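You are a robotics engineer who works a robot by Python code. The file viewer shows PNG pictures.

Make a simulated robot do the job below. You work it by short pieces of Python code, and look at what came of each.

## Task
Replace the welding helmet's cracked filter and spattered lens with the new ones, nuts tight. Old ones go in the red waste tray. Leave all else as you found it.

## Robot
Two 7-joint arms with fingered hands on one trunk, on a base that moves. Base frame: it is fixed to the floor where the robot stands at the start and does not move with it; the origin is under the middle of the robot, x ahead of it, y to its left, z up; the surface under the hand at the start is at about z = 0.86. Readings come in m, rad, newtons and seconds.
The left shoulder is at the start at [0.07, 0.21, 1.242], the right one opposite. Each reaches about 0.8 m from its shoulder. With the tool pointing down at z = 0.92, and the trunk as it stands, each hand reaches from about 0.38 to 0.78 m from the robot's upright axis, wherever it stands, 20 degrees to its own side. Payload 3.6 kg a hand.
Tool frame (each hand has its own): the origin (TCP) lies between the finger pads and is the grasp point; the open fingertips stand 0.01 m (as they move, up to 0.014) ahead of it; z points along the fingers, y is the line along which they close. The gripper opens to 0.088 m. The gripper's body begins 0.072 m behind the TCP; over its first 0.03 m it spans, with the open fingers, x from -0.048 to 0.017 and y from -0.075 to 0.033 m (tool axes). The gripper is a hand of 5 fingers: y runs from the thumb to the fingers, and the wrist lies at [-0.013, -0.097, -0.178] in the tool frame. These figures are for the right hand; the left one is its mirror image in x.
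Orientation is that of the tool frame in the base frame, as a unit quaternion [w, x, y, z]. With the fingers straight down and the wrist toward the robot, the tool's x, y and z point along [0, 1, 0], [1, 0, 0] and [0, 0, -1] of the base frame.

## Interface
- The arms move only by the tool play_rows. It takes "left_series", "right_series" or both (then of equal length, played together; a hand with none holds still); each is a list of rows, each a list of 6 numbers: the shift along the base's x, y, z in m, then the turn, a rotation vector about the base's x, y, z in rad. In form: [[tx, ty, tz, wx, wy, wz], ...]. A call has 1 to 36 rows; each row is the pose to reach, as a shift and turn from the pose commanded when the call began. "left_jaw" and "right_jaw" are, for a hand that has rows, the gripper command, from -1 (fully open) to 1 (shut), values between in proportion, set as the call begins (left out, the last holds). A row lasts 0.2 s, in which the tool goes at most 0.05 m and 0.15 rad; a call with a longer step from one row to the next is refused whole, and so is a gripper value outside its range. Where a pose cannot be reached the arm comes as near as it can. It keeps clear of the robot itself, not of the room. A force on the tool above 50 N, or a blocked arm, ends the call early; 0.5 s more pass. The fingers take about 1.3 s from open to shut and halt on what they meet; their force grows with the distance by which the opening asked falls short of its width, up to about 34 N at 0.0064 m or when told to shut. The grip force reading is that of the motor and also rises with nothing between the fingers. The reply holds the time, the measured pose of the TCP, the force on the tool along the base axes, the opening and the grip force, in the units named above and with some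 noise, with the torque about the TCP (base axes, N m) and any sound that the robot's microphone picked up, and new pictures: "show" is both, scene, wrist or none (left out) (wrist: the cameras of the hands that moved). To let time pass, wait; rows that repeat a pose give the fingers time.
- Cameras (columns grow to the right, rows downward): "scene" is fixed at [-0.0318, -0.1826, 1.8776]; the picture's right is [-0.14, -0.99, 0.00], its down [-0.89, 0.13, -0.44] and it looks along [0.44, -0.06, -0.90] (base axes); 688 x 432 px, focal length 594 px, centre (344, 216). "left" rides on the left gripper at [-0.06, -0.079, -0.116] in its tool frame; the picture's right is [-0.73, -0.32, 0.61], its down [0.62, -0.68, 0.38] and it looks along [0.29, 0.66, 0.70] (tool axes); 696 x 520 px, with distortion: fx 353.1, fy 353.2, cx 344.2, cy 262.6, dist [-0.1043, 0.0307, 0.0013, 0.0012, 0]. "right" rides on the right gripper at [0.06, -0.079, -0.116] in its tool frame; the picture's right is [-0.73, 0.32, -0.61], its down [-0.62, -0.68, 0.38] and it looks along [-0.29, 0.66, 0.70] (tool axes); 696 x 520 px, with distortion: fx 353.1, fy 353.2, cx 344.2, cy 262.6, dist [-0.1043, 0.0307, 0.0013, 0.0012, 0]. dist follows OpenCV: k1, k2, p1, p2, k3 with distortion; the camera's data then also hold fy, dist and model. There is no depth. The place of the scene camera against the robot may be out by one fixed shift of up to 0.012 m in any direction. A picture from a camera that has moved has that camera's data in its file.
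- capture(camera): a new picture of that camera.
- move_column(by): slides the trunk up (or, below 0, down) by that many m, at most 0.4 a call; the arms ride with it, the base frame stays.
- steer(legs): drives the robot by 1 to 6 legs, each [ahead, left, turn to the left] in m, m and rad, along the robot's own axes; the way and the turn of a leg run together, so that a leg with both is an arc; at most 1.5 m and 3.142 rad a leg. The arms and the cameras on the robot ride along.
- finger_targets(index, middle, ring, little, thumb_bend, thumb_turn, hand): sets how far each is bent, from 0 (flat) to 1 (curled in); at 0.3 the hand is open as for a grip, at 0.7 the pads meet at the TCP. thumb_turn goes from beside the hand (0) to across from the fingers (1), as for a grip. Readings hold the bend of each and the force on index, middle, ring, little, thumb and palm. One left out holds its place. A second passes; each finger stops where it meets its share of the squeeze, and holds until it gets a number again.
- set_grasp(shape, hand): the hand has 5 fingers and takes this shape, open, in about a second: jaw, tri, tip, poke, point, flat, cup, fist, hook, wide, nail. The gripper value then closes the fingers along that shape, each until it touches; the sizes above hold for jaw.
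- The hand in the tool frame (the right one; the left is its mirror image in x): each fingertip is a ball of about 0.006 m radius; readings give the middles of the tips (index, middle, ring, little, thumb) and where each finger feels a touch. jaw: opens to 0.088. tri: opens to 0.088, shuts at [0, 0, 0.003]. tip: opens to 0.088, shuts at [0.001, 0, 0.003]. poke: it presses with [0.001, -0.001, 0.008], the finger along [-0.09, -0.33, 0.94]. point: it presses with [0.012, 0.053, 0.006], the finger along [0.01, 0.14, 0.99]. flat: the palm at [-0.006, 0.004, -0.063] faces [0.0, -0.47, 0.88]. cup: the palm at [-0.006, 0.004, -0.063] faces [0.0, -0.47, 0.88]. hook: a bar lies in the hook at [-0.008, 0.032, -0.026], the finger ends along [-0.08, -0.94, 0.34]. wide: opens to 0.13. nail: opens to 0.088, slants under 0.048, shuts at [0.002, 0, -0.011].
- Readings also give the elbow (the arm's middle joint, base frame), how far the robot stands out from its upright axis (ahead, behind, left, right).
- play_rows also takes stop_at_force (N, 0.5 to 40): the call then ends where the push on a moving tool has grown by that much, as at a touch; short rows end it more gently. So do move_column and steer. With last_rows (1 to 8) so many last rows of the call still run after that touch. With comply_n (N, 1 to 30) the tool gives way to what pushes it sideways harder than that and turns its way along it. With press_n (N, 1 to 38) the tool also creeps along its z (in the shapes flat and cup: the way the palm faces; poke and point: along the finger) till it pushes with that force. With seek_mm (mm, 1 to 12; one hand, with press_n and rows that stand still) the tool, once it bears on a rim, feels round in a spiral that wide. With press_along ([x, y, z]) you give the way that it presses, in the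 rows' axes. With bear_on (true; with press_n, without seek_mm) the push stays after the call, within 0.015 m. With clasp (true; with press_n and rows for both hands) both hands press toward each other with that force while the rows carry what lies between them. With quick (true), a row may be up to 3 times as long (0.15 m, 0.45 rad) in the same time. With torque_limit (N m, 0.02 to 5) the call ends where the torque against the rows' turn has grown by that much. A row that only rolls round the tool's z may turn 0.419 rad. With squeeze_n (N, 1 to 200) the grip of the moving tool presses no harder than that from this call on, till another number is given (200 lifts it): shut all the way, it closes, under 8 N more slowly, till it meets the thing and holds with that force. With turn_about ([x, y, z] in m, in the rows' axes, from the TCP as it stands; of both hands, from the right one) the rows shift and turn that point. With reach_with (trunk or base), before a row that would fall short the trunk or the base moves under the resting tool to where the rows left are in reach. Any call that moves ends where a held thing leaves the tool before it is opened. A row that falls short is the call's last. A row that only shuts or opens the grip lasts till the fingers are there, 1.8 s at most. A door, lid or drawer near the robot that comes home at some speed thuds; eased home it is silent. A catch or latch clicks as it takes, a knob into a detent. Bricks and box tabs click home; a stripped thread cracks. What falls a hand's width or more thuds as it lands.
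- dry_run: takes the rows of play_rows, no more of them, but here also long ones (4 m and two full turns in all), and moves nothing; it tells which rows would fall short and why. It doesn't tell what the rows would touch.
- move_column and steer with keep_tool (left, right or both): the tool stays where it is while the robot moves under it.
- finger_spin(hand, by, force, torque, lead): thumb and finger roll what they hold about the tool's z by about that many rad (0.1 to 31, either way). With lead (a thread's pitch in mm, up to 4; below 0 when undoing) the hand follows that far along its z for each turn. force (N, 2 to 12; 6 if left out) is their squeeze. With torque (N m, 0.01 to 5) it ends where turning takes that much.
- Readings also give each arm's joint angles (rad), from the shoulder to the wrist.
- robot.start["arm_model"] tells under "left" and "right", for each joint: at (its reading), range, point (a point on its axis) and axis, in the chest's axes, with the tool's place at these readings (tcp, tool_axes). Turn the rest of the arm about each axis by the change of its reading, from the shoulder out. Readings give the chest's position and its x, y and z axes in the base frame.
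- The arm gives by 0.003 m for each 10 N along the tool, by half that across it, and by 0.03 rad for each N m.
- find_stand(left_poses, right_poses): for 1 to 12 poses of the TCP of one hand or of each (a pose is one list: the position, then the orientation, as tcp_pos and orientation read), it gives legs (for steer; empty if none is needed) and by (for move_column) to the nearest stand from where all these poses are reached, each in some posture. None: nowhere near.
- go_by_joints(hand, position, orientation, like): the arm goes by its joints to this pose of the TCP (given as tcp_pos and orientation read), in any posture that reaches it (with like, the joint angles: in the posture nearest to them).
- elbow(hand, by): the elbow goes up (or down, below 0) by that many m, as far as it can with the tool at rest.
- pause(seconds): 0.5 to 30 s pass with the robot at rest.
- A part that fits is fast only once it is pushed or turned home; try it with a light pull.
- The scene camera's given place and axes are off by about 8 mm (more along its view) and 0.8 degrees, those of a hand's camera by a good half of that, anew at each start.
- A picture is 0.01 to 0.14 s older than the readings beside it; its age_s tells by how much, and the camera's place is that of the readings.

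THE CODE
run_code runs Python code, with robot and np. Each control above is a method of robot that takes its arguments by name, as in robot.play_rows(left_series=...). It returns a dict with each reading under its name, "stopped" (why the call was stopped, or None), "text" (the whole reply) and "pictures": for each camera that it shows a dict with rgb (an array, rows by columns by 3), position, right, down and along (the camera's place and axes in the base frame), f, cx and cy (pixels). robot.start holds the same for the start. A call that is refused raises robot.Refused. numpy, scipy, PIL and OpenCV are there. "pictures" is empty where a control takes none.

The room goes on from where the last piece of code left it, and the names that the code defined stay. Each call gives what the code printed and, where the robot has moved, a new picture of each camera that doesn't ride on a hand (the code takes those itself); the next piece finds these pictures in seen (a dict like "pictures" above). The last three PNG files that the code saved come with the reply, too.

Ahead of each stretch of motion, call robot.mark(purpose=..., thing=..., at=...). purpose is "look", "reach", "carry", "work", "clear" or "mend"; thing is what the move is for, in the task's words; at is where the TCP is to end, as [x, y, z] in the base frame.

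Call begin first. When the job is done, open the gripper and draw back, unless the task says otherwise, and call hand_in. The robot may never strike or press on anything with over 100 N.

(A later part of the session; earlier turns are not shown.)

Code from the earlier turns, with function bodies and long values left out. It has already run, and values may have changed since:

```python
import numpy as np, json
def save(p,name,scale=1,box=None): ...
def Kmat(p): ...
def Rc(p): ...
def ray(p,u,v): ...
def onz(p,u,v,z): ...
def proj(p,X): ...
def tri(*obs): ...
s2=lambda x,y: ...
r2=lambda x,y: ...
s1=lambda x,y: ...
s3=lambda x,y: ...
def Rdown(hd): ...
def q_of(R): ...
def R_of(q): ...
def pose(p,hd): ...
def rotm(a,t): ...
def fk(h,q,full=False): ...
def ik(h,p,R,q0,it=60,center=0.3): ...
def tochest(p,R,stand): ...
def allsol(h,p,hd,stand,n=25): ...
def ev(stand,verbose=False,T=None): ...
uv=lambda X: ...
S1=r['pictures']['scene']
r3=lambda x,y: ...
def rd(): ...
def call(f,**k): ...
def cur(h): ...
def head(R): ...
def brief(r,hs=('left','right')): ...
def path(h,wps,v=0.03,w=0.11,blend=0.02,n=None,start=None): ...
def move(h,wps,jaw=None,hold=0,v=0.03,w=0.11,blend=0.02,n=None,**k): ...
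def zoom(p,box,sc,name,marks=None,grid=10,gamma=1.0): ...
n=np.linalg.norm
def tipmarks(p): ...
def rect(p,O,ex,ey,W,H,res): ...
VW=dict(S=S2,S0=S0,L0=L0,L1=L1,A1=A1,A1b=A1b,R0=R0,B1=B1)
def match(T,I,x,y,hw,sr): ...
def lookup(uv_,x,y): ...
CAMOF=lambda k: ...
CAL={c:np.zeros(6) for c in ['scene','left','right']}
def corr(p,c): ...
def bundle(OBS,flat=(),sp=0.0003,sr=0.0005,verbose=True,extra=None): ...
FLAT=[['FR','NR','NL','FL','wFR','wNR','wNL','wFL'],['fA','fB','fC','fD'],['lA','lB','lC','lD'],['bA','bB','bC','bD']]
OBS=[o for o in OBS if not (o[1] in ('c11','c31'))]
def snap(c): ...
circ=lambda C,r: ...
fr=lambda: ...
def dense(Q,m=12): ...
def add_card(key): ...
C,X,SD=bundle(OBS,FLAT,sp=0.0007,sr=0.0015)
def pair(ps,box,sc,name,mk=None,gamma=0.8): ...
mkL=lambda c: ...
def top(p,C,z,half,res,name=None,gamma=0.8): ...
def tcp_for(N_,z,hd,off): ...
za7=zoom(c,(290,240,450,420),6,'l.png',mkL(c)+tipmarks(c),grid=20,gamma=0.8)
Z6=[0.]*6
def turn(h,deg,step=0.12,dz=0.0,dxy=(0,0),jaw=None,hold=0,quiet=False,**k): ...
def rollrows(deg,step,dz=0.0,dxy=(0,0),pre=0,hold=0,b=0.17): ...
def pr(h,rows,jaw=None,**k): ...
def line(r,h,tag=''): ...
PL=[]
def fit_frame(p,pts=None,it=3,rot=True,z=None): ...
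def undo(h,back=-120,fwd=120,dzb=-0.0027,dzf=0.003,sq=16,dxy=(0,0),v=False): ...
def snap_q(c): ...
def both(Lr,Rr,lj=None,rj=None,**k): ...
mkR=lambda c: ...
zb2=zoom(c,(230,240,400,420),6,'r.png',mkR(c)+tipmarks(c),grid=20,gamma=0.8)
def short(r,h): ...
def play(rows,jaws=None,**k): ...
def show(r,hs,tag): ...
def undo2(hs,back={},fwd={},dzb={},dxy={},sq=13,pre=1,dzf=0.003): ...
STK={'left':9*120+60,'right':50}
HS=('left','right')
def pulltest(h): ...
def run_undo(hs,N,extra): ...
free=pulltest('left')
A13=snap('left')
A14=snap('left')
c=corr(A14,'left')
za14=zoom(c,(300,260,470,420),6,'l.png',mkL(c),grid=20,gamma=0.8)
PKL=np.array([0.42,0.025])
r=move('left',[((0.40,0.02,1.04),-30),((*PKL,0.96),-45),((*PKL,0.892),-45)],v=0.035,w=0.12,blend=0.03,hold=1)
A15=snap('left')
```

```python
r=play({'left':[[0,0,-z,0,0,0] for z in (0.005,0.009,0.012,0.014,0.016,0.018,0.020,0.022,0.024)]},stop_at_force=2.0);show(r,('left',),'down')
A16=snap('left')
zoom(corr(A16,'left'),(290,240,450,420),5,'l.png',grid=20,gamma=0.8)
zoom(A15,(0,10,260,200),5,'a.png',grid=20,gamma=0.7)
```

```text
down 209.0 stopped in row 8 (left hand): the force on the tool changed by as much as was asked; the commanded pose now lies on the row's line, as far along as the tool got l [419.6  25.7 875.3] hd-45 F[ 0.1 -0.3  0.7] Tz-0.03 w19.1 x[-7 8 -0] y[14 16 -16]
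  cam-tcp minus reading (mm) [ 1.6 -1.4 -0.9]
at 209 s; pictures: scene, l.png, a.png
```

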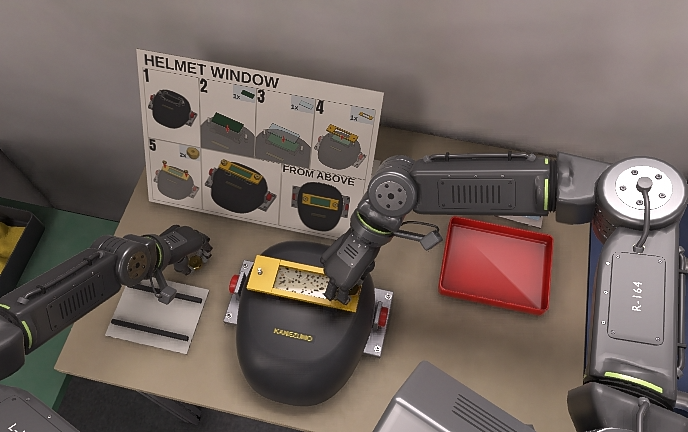

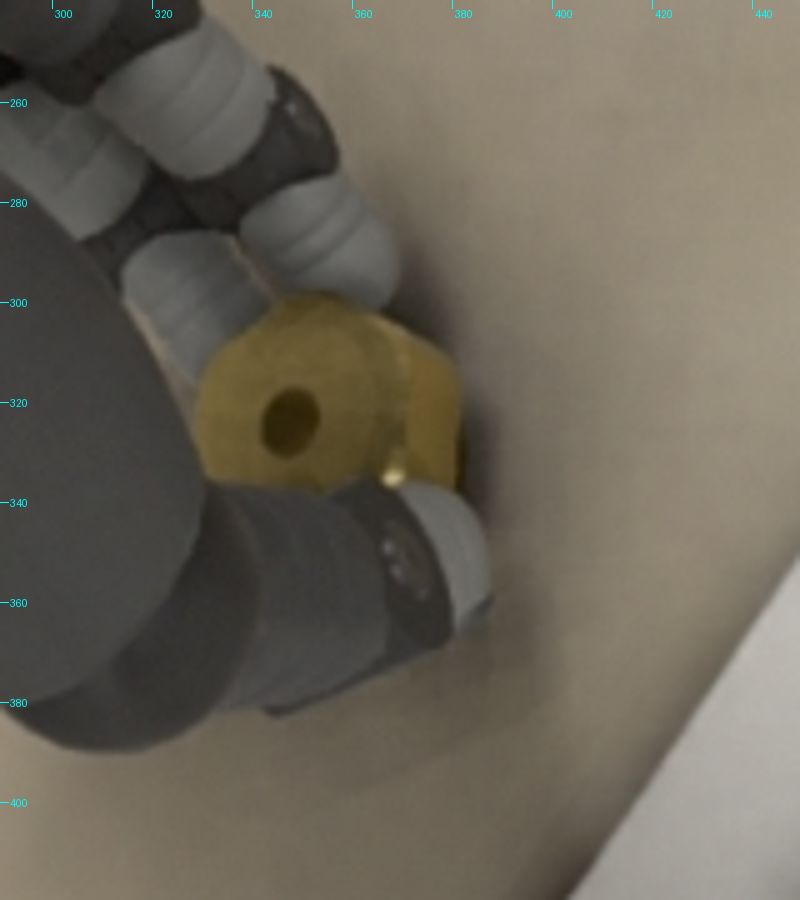

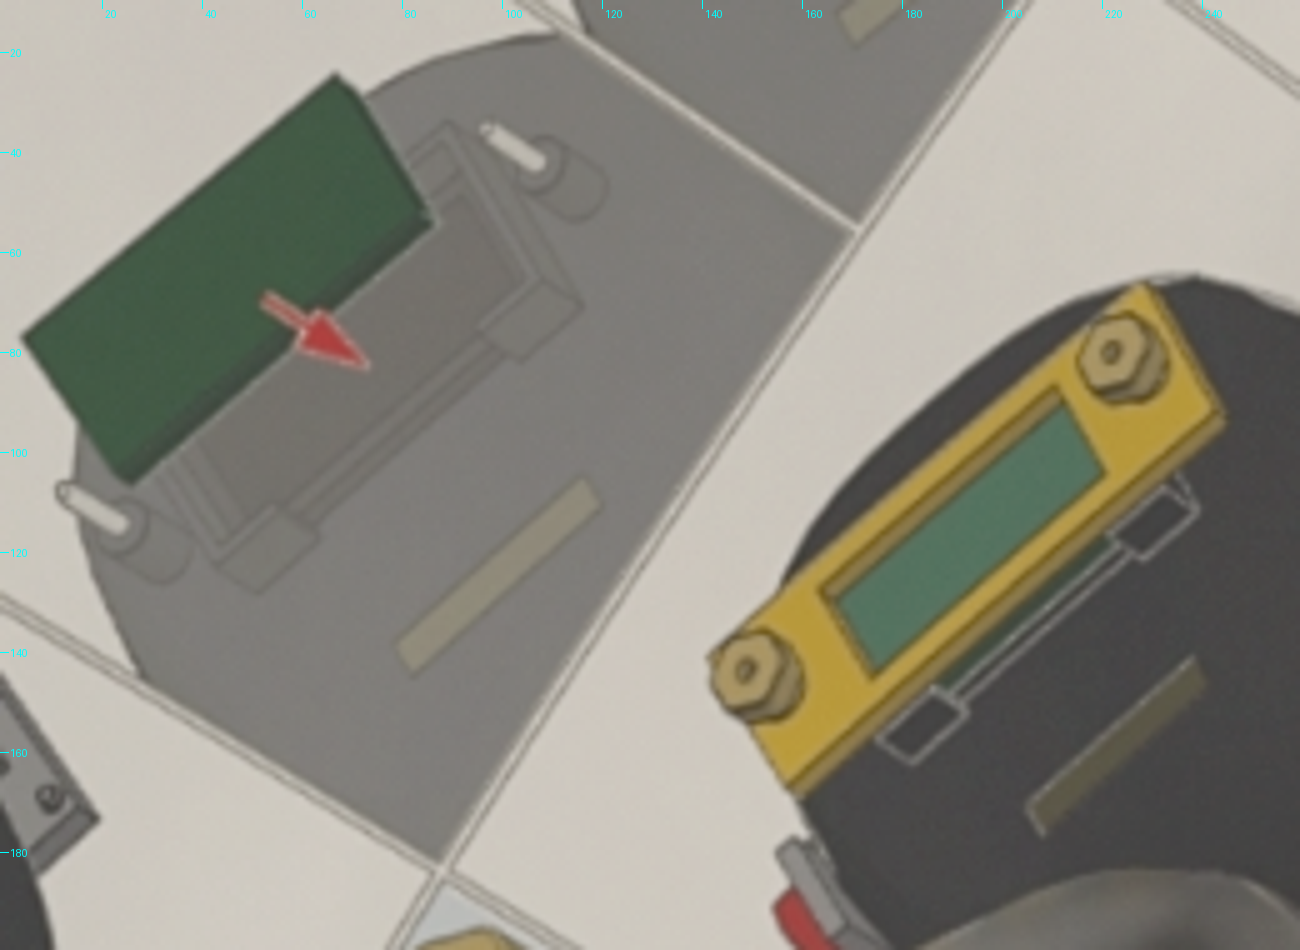

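```python
robot.mark(purpose='clear',thing='left nut',at=[0.42,0.025,0.93])
r=play({'left':[Z6]+[[0,0,z,0,0,0] for z in (0.004,0.014,0.03,0.045,0.052)]},0.1);show(r,('left',),'open')
A17=snap('left');VW['A17']=A17
za17=zoom(corr(A17,'left'),(350,280,480,410),6,'l.png',grid=20,gamma=0.8)
robot.mark(purpose='work',thing='right nut',at=[0.2804,-0.238,1.006])
EX=run_undo(('right',),7,{})
print(STK)
B5=snap('right')
zoom(corr(B5,'right'),(260,260,400,410),5,'r.png',mkR(corr(B5,'right')),grid=20,gamma=0.8)
```

```text
open 211.8  l [418.2  26.  925.7] hd-45 F[ 0.  -0.7  0. ] Tz-0.03 w39.5 x[-7 8 -0] y[26 26 -26]
  cam-tcp minus reading (mm) [ 0.9 -0.4 -0.4]
grip 217.4  r [ 280.7 -238.4 1003.9] hd7 F[ 0.3 -0.2  0.1] Tz0.01 w17.3 x[7 -8 -0] y[14 15 -16]
turn 220.6  r [ 281.4 -237.3 1004.1] hd127 F[ 0.6 -0.8 -2.1] Tz-0.02 w17.8 x[7 -8 -0] y[15 15 -16]
grip 227.0  r [ 280.1 -238.4 1004. ] hd7 F[0.8 0.5 0.1] Tz0.01 w17.5 x[8 -8 0] y[15 13 -17]
turn 230.2  r [ 281.8 -237.4 1005.4] hd127 F[ 1.4  4.5 -5. ] Tz-0.05 w16.9 x[7 -8 0] y[15 14 -16]
grip 236.8  r [ 281.3 -238.3 1005.5] hd7 F[ 0.7 -0.   0. ] Tz-0.01 w17.6 x[8 -7 0] y[14 13 -17]
turn 239.8  r [ 281.3 -236.5 1008.1] hd127 F[ 2.4  5.  -2.3] Tz0.04 w17.0 x[8 -8 -2] y[14 14 -16]
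grip 246.0  r [ 280.8 -238.3 1003.7] hd7 F[0.6 0.2 0.4] Tz0.00 w19.2 x[8 -7 -1] y[16 15 -17]
turn 249.1  r [ 280.9 -237.7 1006.4] hd127 F[ 3.8  4.4 -6.3] Tz-0.04 w18.0 x[9 -7 -2] y[15 15 -16]
grip 255.9  r [ 280.8 -239.2 1004.4] hd7 F[ 0.2 -0.5  0.1] Tz-0.02 w19.7 x[7 -7 0] y[16 14 -16]
turn 259.1  r [ 282.3 -237.8 1006.6] hd127 F[ 2.5  2.9 -3.6] Tz-0.01 w18.9 x[7 -7 0] y[16 14 -16]
grip 265.3  r [ 280.7 -238.3 1005.1] hd7 F[ 0.8  0.1 -0.1] Tz0.00 w18.4 x[7 -7 -0] y[15 14 -17]
turn 268.3  r [ 281.4 -236.7 1007.8] hd127 F[ 1.8  2.6 -3.9] Tz-0.04 w17.8 x[7 -8 -1] y[15 14 -17]
grip 274.6  r [ 280.8 -239.2 1006.2] hd7 F[1.4 0.1 0.1] Tz-0.01 w18.0 x[8 -7 0] y[15 16 -16]
turn 277.7  r [ 280.1 -238.5 1007.8] hd127 F[ 2.2  0.  -4.3] Tz-0.03 w18.0 x[7 -9 0] y[15 15 -16]
{'left': 1260, 'right': 1018}
  cam-tcp minus reading (mm) [1.4 1.5 0.3]
at 278 s; pictures: scene, l.png, r.png
```

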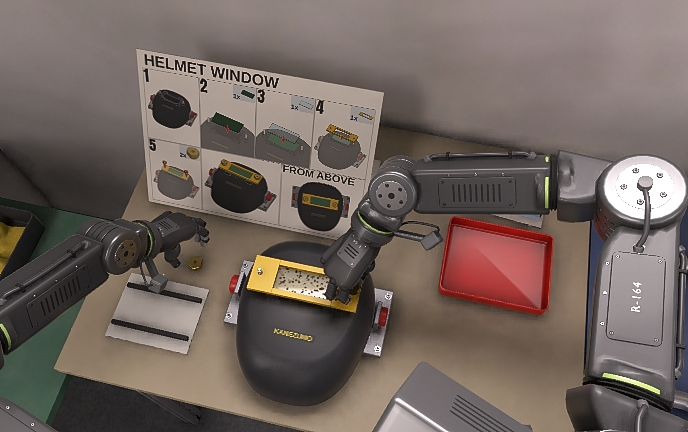

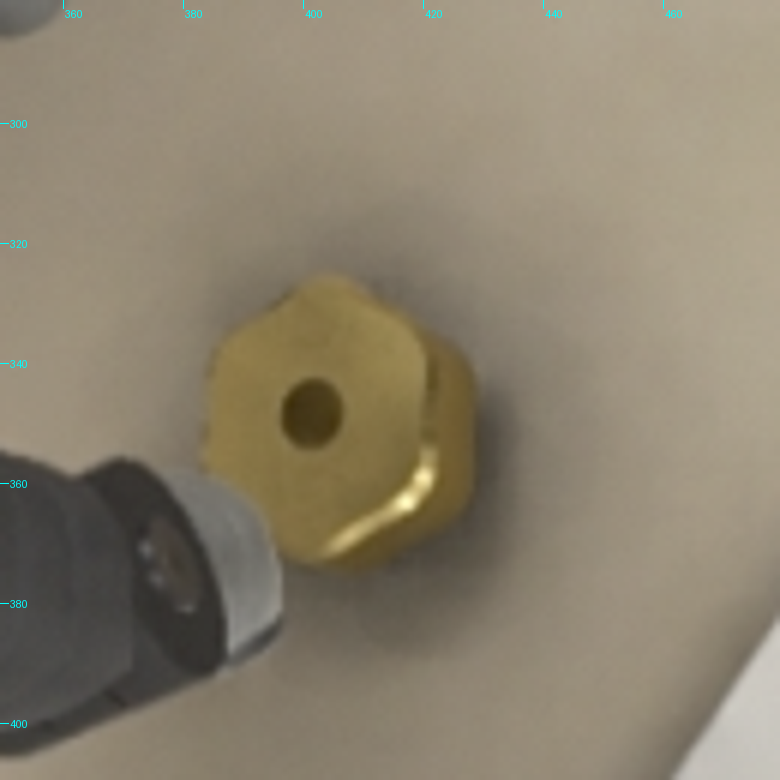

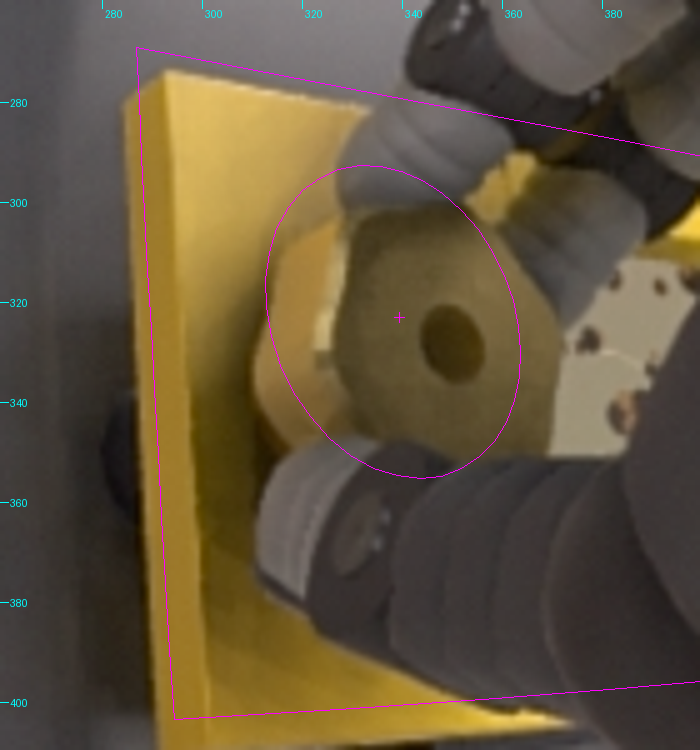

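```python
EX=run_undo(('right',),4,EX)
print(STK)
B6=snap('right')
zz=pair([corr(p,'right') for p in (B5,B6)],(260,260,400,410),5,'r.png',mkR)
```

```text
grip 283.5  r [ 282.  -237.8 1007.2] hd7 F[1.  0.1 0.2] Tz0.01 w17.2 x[8 -8 -0] y[14 13 -17]
turn 286.6  r [ 281.7 -238.9 1009.3] hd127 F[ 0.3  2.  -0.5] Tz0.02 w17.5 x[6 -8 -1] y[16 14 -16]
pull 287.4  r [ 281.2 -237.6 1010.4] hd127 F[ 0.1  1.  -1.2] Tz-0.03 w17.4 x[7 -8 -1] y[14 14 -17]
FREE? right
{'left': 1260, 'right': 1138}
  cam-tcp minus reading (mm) [-0.2  2.  -0.1]
at 287 s; pictures: scene, r.png
```

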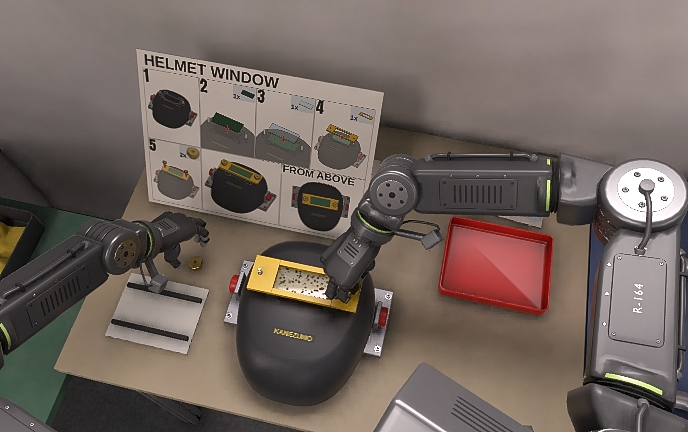

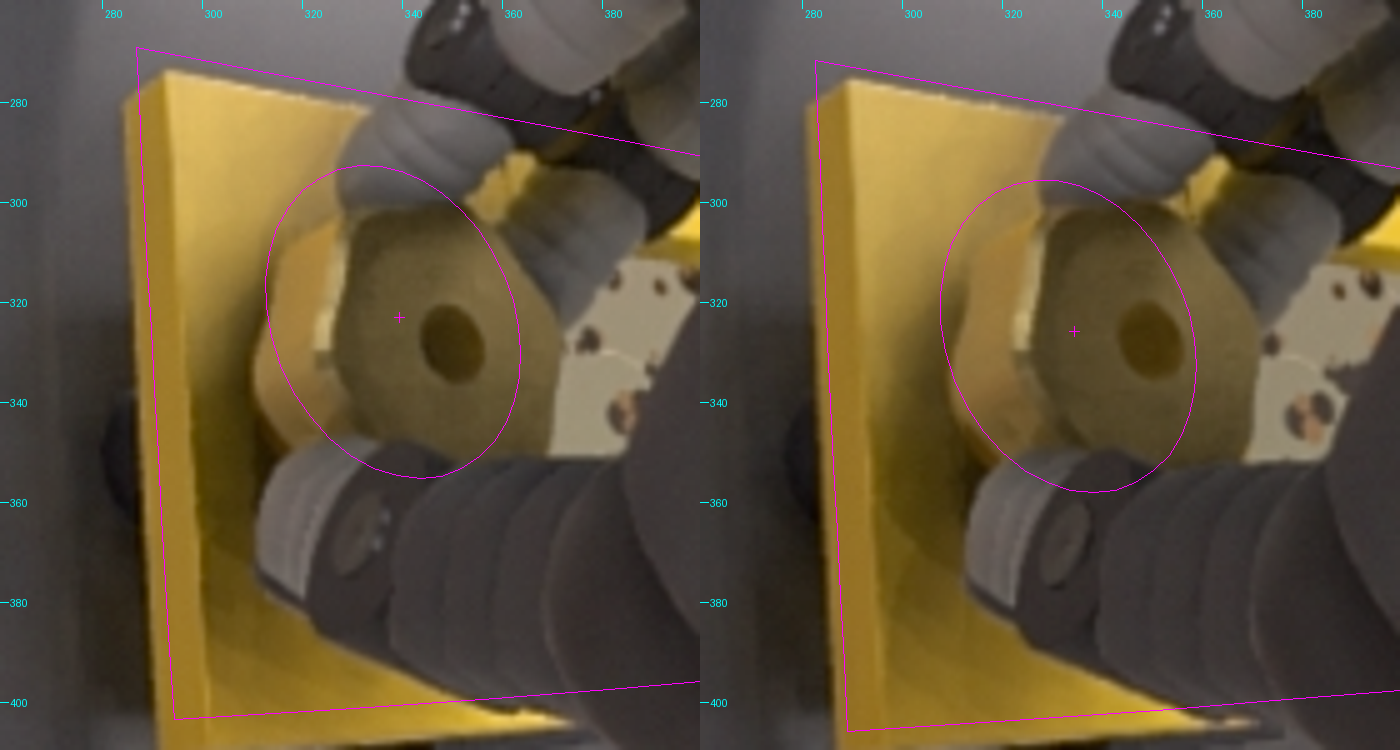

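```python
PKR=np.array([0.43,-0.375])
robot.mark(purpose='carry',thing='right nut',at=[0.43,-0.375,0.876])
r=play({'right':[[0,0,z,0,0,0] for z in (0.003,0.007,0.012,0.018,0.025,0.032,0.036)]},stop_at_force=6);show(r,('right',),'lift')
B7=snap('right');VW['B7']=B7
zb7=zoom(corr(B7,'right'),(220,260,400,420),5,'r.png',mkR(corr(B7,'right')),grid=20,gamma=0.8)
FC=(X['FL']+X['FR']+X['NL']+X['NR'])/4;print(FC)
if not r['stopped'] and r['right_gripper_width']>0.012:
    Rr=path('right',[((0.40,-0.36,1.04),60),((*PKR,0.96),35),((*PKR,0.892),35)],v=0.035,w=0.11,blend=0.03)
    Lr=path('left',[((0.41,0.01,1.05),-40),((FC[0],FC[1],1.075),-21.2),((FC[0],FC[1],1.04),-21.2)],v=0.035,w=0.11,blend=0.03,n=len(Rr))
    print(len(Rr),robot.dry_run(left_series=Lr,right_series=Rr)['text'])
```

```text
lift 289.5  r [ 280.3 -238.8 1046.5] hd127 F[ 0.6 -0.5 -0.7] Tz0.00 w17.2 x[7 -8 -1] y[14 14 -17]
  cam-tcp minus reading (mm) [1.2 0.3 0.2]
[ 0.3074 -0.169   0.9902]
22 every row is in reach
left fingertips at the last pose, as now bent (base frame): [[0.33, -0.183, 1.036], [0.336, -0.169, 1.036], [0.311, -0.146, 1.085], [0.314, -0.136, 1.091], [0.283, -0.157, 1.036]]
right fingertips at the last pose, as now bent (base frame): [[0.438, -0.361, 0.889], [0.447, -0.374, 0.889], [0.439, -0.395, 0.948], [0.445, -0.403, 0.952], [0.417, -0.386, 0.891]]
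at 290 s; pictures: scene, r.png
```

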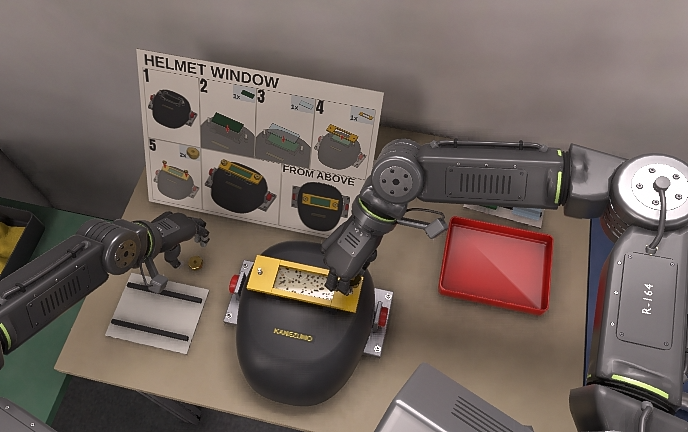

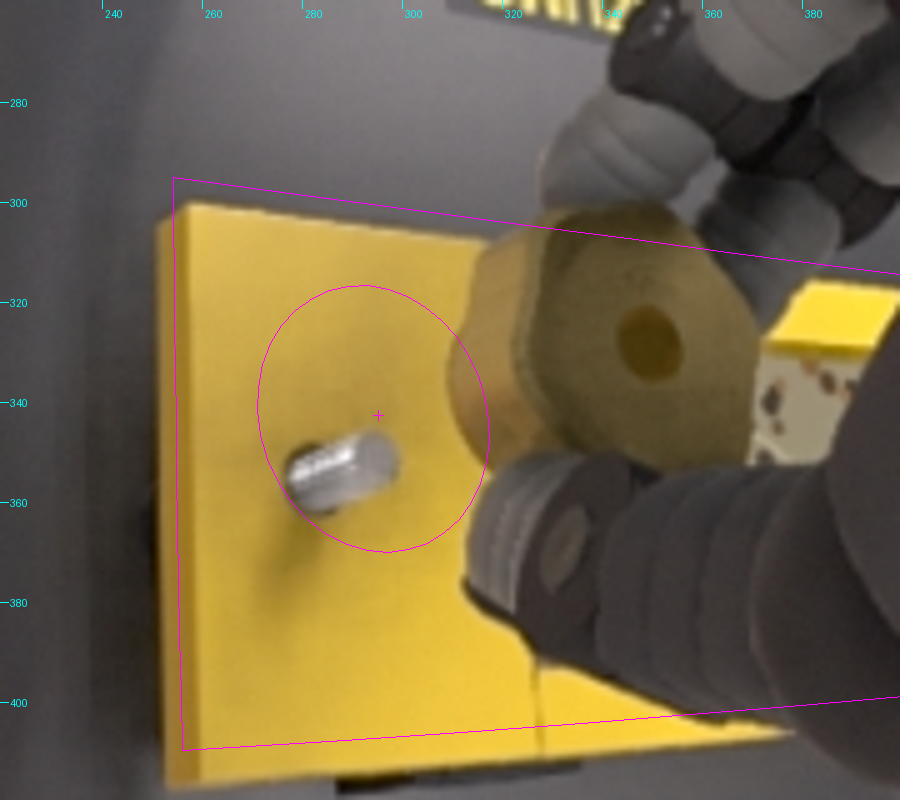

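```python
r=play({'left':Lr,'right':Rr+[Rr[-1]]},{'left':-0.75,'right':None});show(r,HS,'go')
B8=snap('right');VW['B8']=B8;A18=snap('left');VW['A18']=A18
save(B8,'r.png',1.5);save(A18,'l.png',1.5)
if not r['stopped'] and r['right_gripper_width']>0.012:
    r=play({'right':[[0,0,-z,0,0,0] for z in (0.005,0.009,0.012,0.014,0.016,0.018,0.020,0.022,0.024)]},stop_at_force=2.0);show(r,('right',),'down')
```

```text
go 295.3  l [ 308.5 -166.2 1037.9] hd-21 F[-0.4  0.9 -0.3] Tz0.03 w77.9 x[-7 7 0] y[44 44 -45] | r [ 428.7 -377.2  893.9] hd35 F[-0.1  1.5 -0.7] Tz0.00 w16.6 x[9 -8 -1] y[15 14 -17]
  cam-tcp minus reading (mm) [ 2.   1.1 -0.2]
  cam-tcp minus reading (mm) [ 1.5 -0.4  2.1]
down 297.6 stopped in row 9 (right hand): the force on the tool changed by as much as was asked; the commanded pose now lies on the row's line, as far along as the tool got r [ 432.  -375.2  873.6] hd35 F[0.5 1.3 0.2] Tz0.00 w16.5 x[9 -8 0] y[15 13 -17]
at 298 s; pictures: scene, r.png, l.png
```

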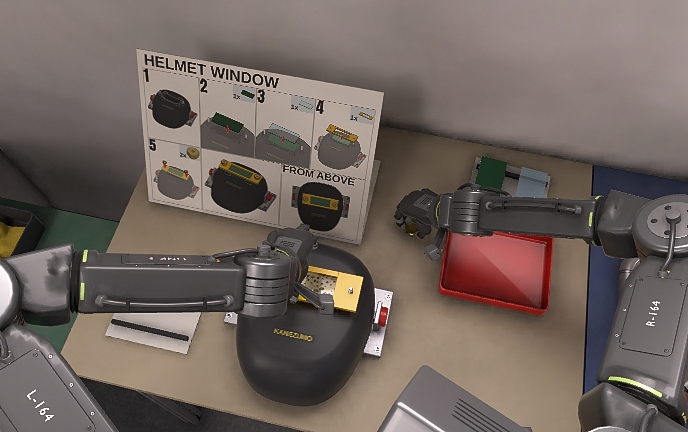

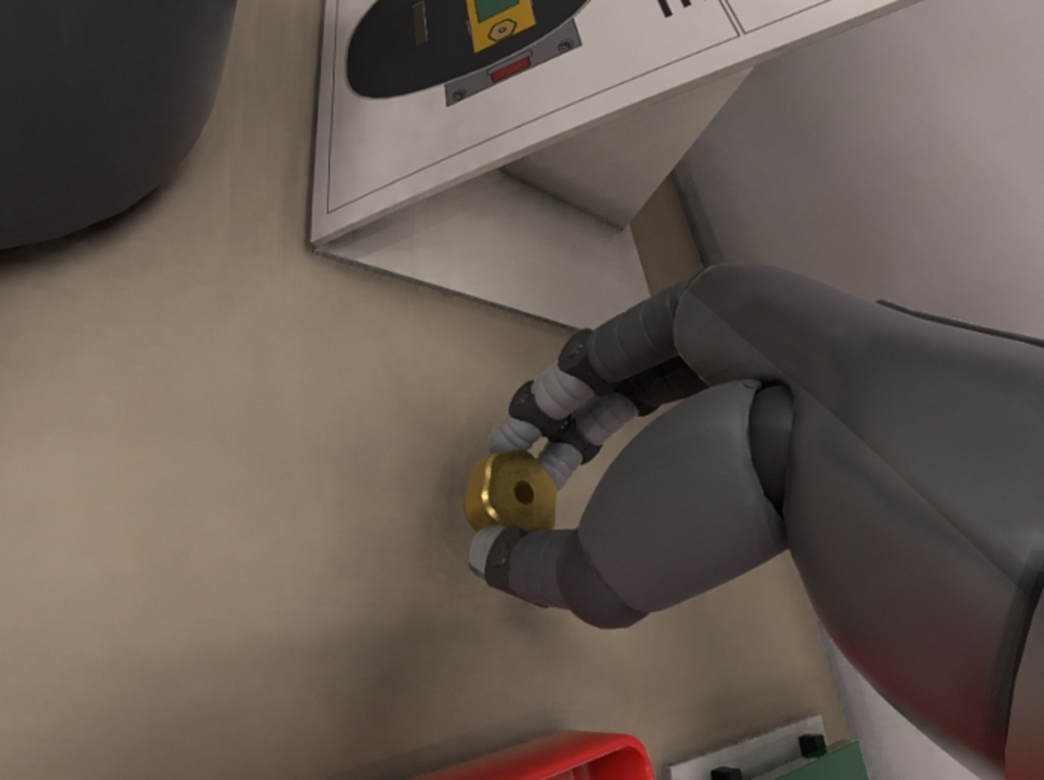

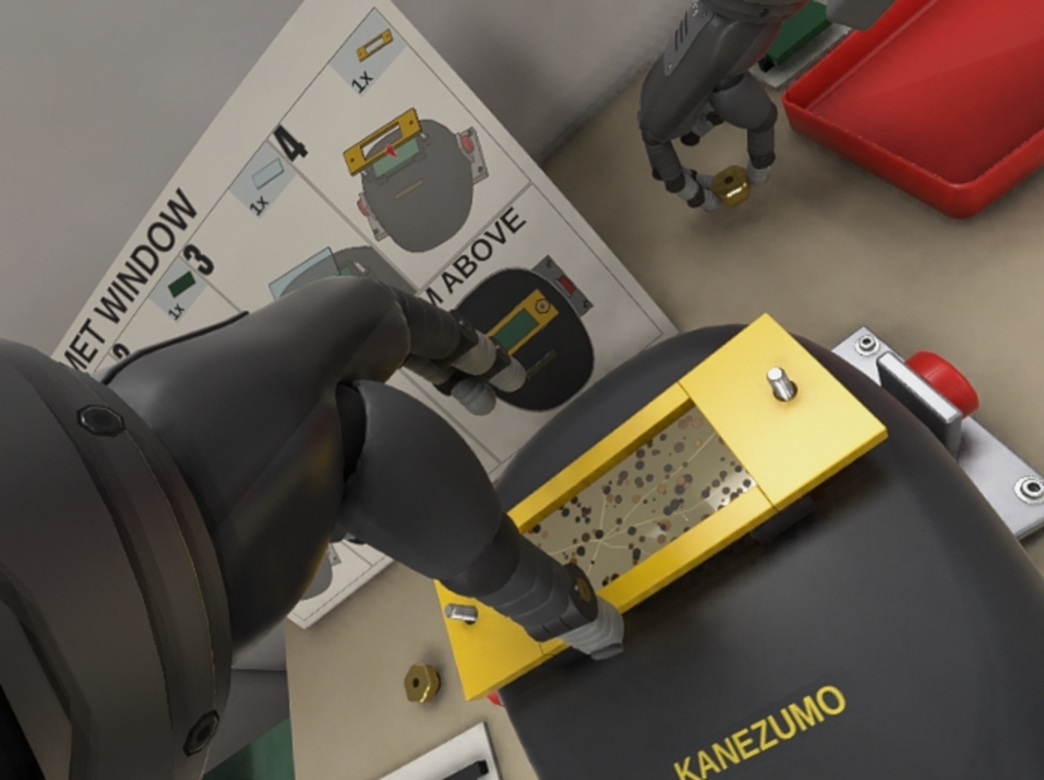

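```python
robot.mark(purpose='clear',thing='right nut',at=[0.43,-0.375,0.93])
r=play({'right':[Z6]+[[0,0,z,0,0,0] for z in (0.004,0.014,0.03,0.045,0.052)]},0.1);show(r,('right',),'open')
B9=snap('right');VW['B9']=B9;A19=snap('left');VW['A19']=A19
zb9=zoom(corr(B9,'right'),(220,290,350,420),6,'r.png',grid=20,gamma=0.8)
c=corr(A19,'left')
za19=zoom(c,(270,190,610,480),3.5,'l.png',[proj(c,dense(fr()))]+tipmarks(c),grid=20,gamma=0.8)
save(B7,'a.png',1.5)
```

```text
open 300.3  r [ 431.6 -376.9  922.1] hd35 F[ 0.  -0.3  0.5] Tz-0.01 w39.6 x[8 -8 -0] y[26 26 -27]
  cam-tcp minus reading (mm) [1.  0.6 2.1]
  cam-tcp minus reading (mm) [ 1.4 -0.5  2.1]
at 300 s; pictures: scene, r.png, l.png, a.png
```

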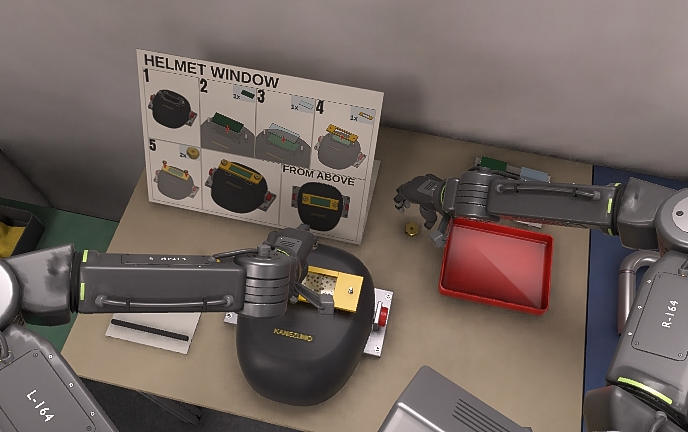

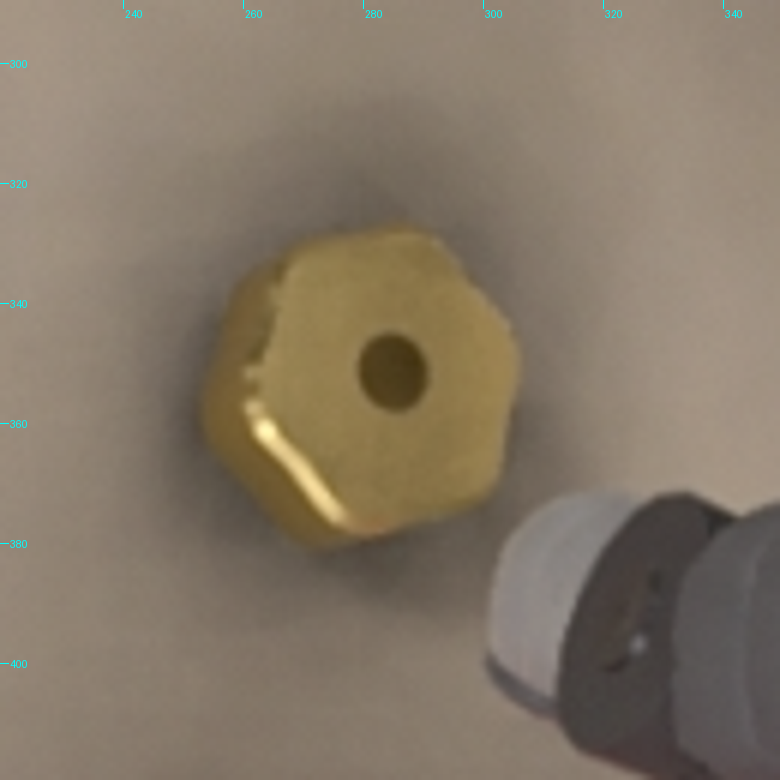

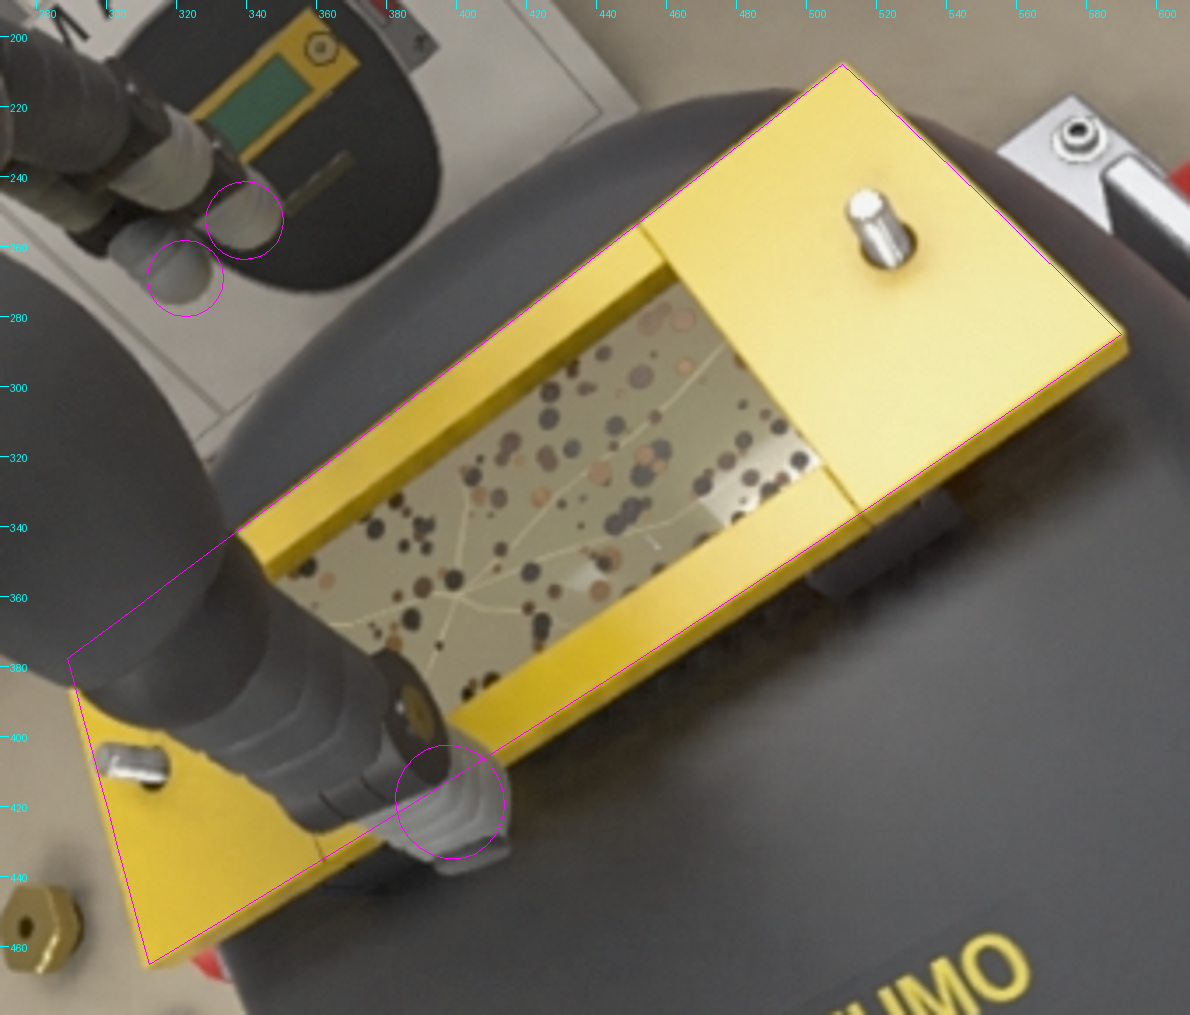

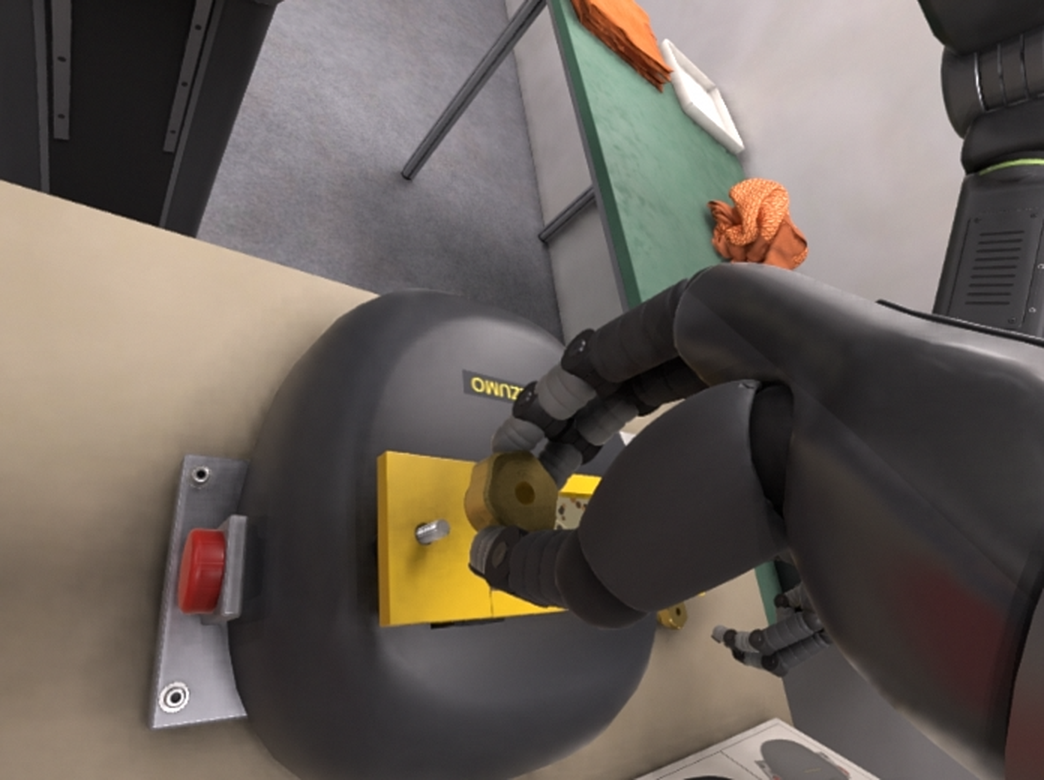

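```python
zf=lambda box,sc:(lambda x,y:(box[0]+x/sc-.5,box[1]+y/sc-.5))
VW['B5']=B5;VW['B6']=B6
def add(v,z,d):
    for k,q in d.items():OBS.append((v,k,*z(*q)))
add('A19',za19,dict(FR=(843,63),NR=(1124,330),NL=(148,966),wFR=(665,262),wNR=(821,465),sR=(866,204),sL=(107,761)))
add('A14',za14,dict(FL=(562,272),NL=(542,852),wFL=(937,311),wNL=(954,753),sL=(620,500)))
add('B7',zb7,dict(NR=(190,203),FR=(201,778),sR=(374,458)))
add('B5',zf((260,260),5),dict(NR=(167,70),FR=(209,745)))
add('B2',zb2,dict(FR=(763,647),NR=(245,991),wFR=(493,270),wNR=(107,434),nR=(576,593)))
add('A7',za7,dict(wFL=(334,481),wNL=(670,250),nL=(497,567)))
add('A11',zf((290,240),6),dict(wFL=(771,277),wNL=(737,818),NL=(277,905)))
for v in ['A19','B2','B8','A15']:add_card(v)
C,X2,SD=bundle(OBS,FLAT+[['sL','sR']],sp=0.0008,sr=0.0015)
for k in X2:
    if k[0]!='c':print(k,X2[k],(SD[k]*1000).round(1))
```

```text
A19 ['c1', 'c10', 'c12', 'c13', 'c15', 'c23', 'c25', 'c26', 'c28', 'c30', 'c6', 'c7']
B2 ['c10', 'c13', 'c14', 'c17', 'c18', 'c21', 'c22', 'c33', 'c7', 'c9']
B8 ['c12', 'c13', 'c15']
A15 ['c14', 'c16', 'c17', 'c18', 'c29', 'c32', 'c33', 'c8']
A11 3 med 0.4 max 0.4 wFL [ 0.4  0.6  0.2 -0.4  0.1  0.2]
A14 5 med 0.42 max 0.8 sL [-0.3 -0.4  0.4  0.8  0.1  0.2]
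A15 8 med 0.08 max 0.5 c29 [-0.3 -0.2 -0.3  0.2 -0.3  0.2]
A19 19 med 0.19 max 1.1 sL [-0.  -0.1  0.7 -0.5  0.4  0.2]
A1b 29 med 0.21 max 0.8 wNR [ 0.4  0.1  0.   0.1 -1.  -0.8]
A2 20 med 0.25 max 2.9 wFR [-1.2  0.2 -1.9 -0.1 -0.6 -0.9]
A7 3 med 0.35 max 0.4 wNL [ 0.1  0.1 -0.3 -0.   0.4 -0.1]
B1 38 med 0.19 max 1.1 c29 [ 0.9  0.2  0.2  0.6  0.2 -0.2]
B2 15 med 0.24 max 1.0 c10 [ 0.1  0.2  0.2 -0.2  0.4  0. ]
B5 2 med 0.07 max 0.1 NR [-0.8  0.1  0.  -0.  -0.4 -0. ]
B7 3 med 0.15 max 0.2 sR [ 0.1 -0.5  0.1  0.3  0.   0.1]
B8 3 med 0.13 max 0.1 c15 [-0.2 -0.2 -0.3  0.3 -0.2 -0.2]
L0 18 med 0.16 max 2.8 c14 [ 0.   0.  -0.1 -0.2  0.2  1.9]
L1 13 med 0.09 max 0.8 c13 [ 0.5 -0.1  0.4  0.1  0.9 -0.9]
R0 18 med 0.19 max 0.7 fC [-0.2  0.2  0.1 -0.8  0.3  0.2]
R1 11 med 0.21 max 0.4 lD [ 0.  -0.  -0.2  0.  -0.1 -0. ]
S0 47 med 0.19 max 1.5 c29 [ 0.   0.1  0.   0.2 -0.1  0. ]
scene [ 1.6  6.9  1.2 20.9 -3.3  1.1] sd [2.  2.9 3.2 2.9 2.4 2.1]
left [ -4.1   1.2 -10.9  -2.5   6.2  -9.5] sd [2.  1.4 2.3 1.6 1.7 1.4]
right [-2.8  1.6  4.9  3.1  4.3 -2.8] sd [2.1 1.4 2.3 1.9 1.7 1.4]
FL [ 0.3667 -0.0967  0.9913] [0.5 0.5 3.3]
FR [ 0.3035 -0.2605  0.991 ] [0.4 0.4 3.3]
NL [ 0.3127 -0.0757  0.9909] [0.4 0.5 3.3]
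NR [ 0.2495 -0.2397  0.991 ] [0.4 0.4 3.3]
bA [ 0.5742 -0.5381  0.8653] [1.2 1.  3.4]
bB [ 0.508  -0.6716  0.8653] [1.2 1.  3.4]
bC [ 0.4008 -0.6191  0.8653] [1.  0.9 3.4]
bD [ 0.4668 -0.4849  0.8653] [0.9 0.7 3.4]
fA [ 0.5645 -0.5439  0.8823] [1.1 0.9 3.4]
fB [ 0.5425 -0.5884  0.8823] [1.2 0.9 3.4]
fC [ 0.4461 -0.5411  0.8823] [0.9 0.8 3.4]
fD [ 0.4681 -0.4966  0.8822] [0.9 0.7 3.4]
lA [ 0.5311 -0.6168  0.8779] [1.2 0.9 3.5]
lB [ 0.5084 -0.662   0.8779] [1.2 1.  3.5]
lC [ 0.4115 -0.6145  0.8778] [0.9 0.9 3.5]
lD [ 0.4339 -0.5695  0.8779] [1.  0.8 3.5]
nL [ 0.3348 -0.099   1.007 ] [0.4 0.4 3.3]
nR [ 0.2813 -0.237   1.0076] [0.4 0.4 3.3]
sL [ 0.3351 -0.0993  1.0037] [0.6 0.5 3.3]
sR [ 0.282  -0.2377  1.0037] [0.4 0.4 3.3]
wFL [ 0.3436 -0.1307  0.9911] [0.4 0.4 3.3]
wFR [ 0.3095 -0.22    0.9911] [0.4 0.4 3.3]
wNL [ 0.3065 -0.1163  0.9912] [0.4 0.4 3.3]
wNR [ 0.2722 -0.2056  0.9912] [0.4 0.4 3.3]
at 300 s; pictures: none, as the robot has not moved
```

```python
CAL.update(C);X=X2
FC=(X['FL']+X['FR']+X['NL']+X['NR'])/4;HD=-21.1
robot.mark(purpose='reach',thing='yellow frame',at=[0.308,-0.168,0.9915])
p,R=cur('left')
r=move('left',[(p+[-0.0018,-0.0015,-0.025],HD),(p+[-0.0018,-0.0015,-0.0475],HD)],v=0.012,blend=0.004,hold=2,jaw=-0.65)
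A20=snap('left');c=corr(A20,'left')
za20=zoom(c,(220,150,640,470),3,'l.png',[proj(c,dense(fr()))]+tipmarks(c),grid=20,gamma=0.8)
```

```text
t 302.1 stopped: None {}
  left [ 0.3072 -0.1684  0.9914] hd -21.3 z [-0.001  0.004 -1.   ] F [0.5, 0.0, 0.2] T [0.01, 0.0, -0.02] w 0.0723 g 0.0 ff [0.0, 0.1, 0.0, 0.0, 0.0, 0.0] q [ 1.78  0.65 -2.06  2.32  0.75 -1.1   1.57]
  cam-tcp minus reading (mm) [ 1.6 -1.  -0.8]
at 302 s; pictures: scene, l.png
```

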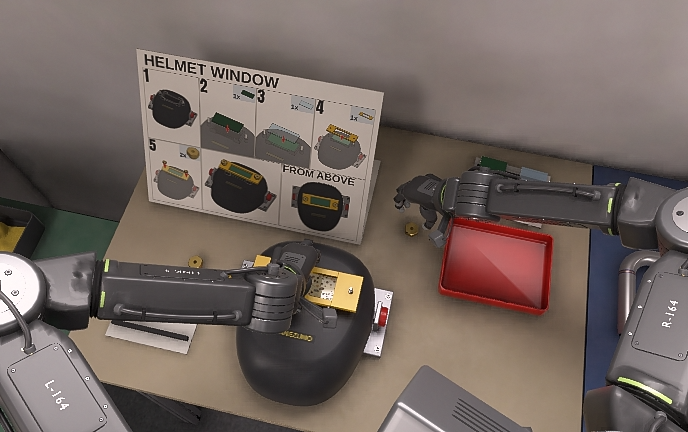

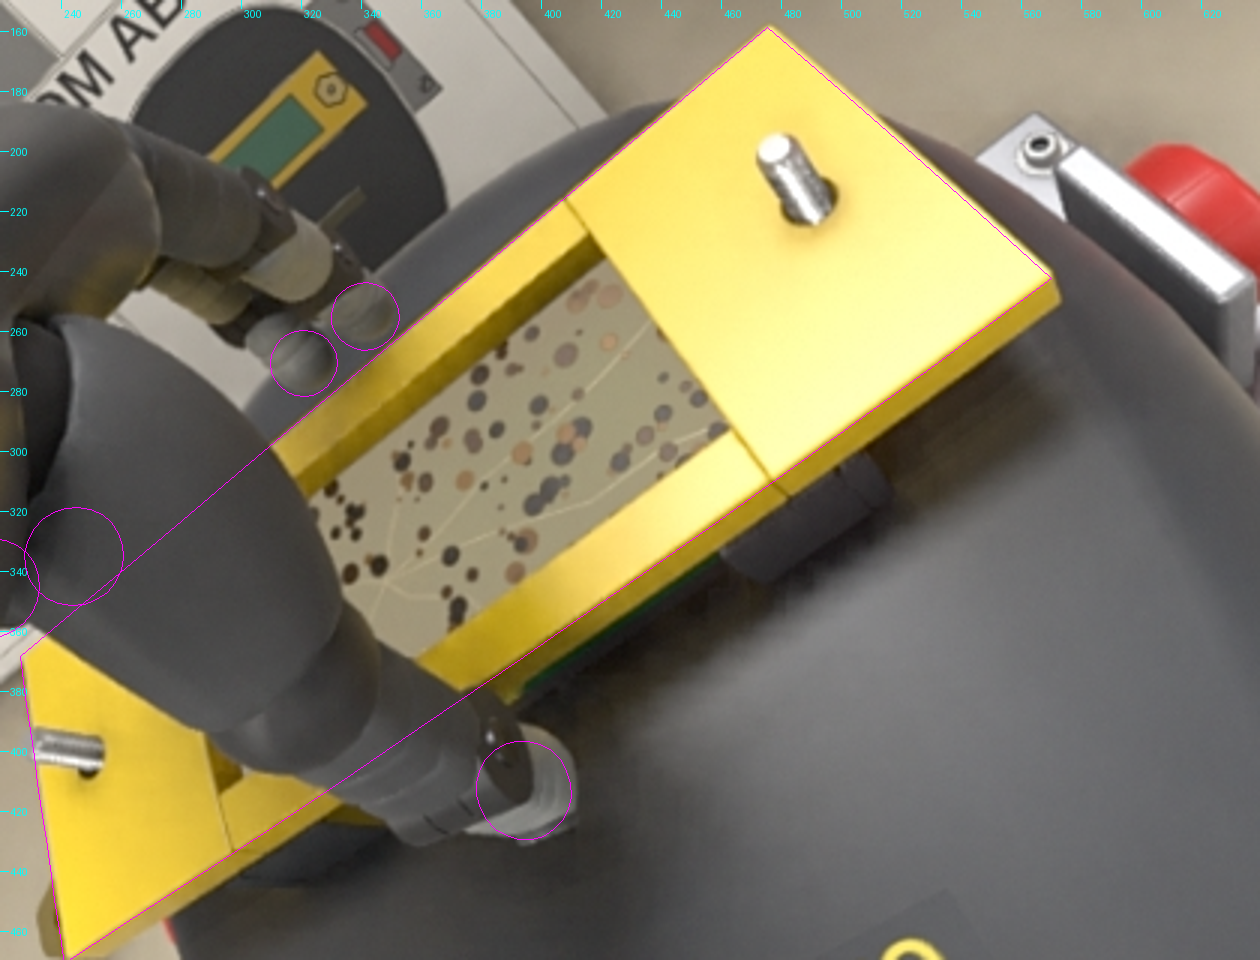

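```python
r=play({'left':[Z6]*3},1,squeeze_n=12);show(r,('left',),'grip');print(r['left_fingertips'],r.get('left_touch'),r['left_finger forces'])
A21=snap('left');VW['A21']=A21;c=corr(A21,'left')
za21=zoom(c,(220,150,640,470),3,'l.png',[proj(c,dense(fr()))]+tipmarks(c),grid=20,gamma=0.8)
```

```text
grip 304.0  l [ 307.5 -168.8  991. ] hd-21 F[-0.2  0.   0.2] Tz-0.02 w52.2 x[-6 6 -1] y[32 32 -34]
[[-0.0065, 0.032, 0.003], [0.0064, 0.0322, 0.0029], [0.0202, -0.0058, -0.0525], [0.03, -0.0079, -0.0561], [-0.0006, -0.0338, 0.0028]] [[-0.0071, 0.0295, 0.0027], [0.0075, 0.0297, 0.0035], None, None, [-0.0003, -0.029, 0.0022]] [5.6, 5.9, 0.0, 0.0, 11.5, 0.0]
  cam-tcp minus reading (mm) [ 1.7 -1.2 -0.9]
at 304 s; pictures: scene, l.png
```

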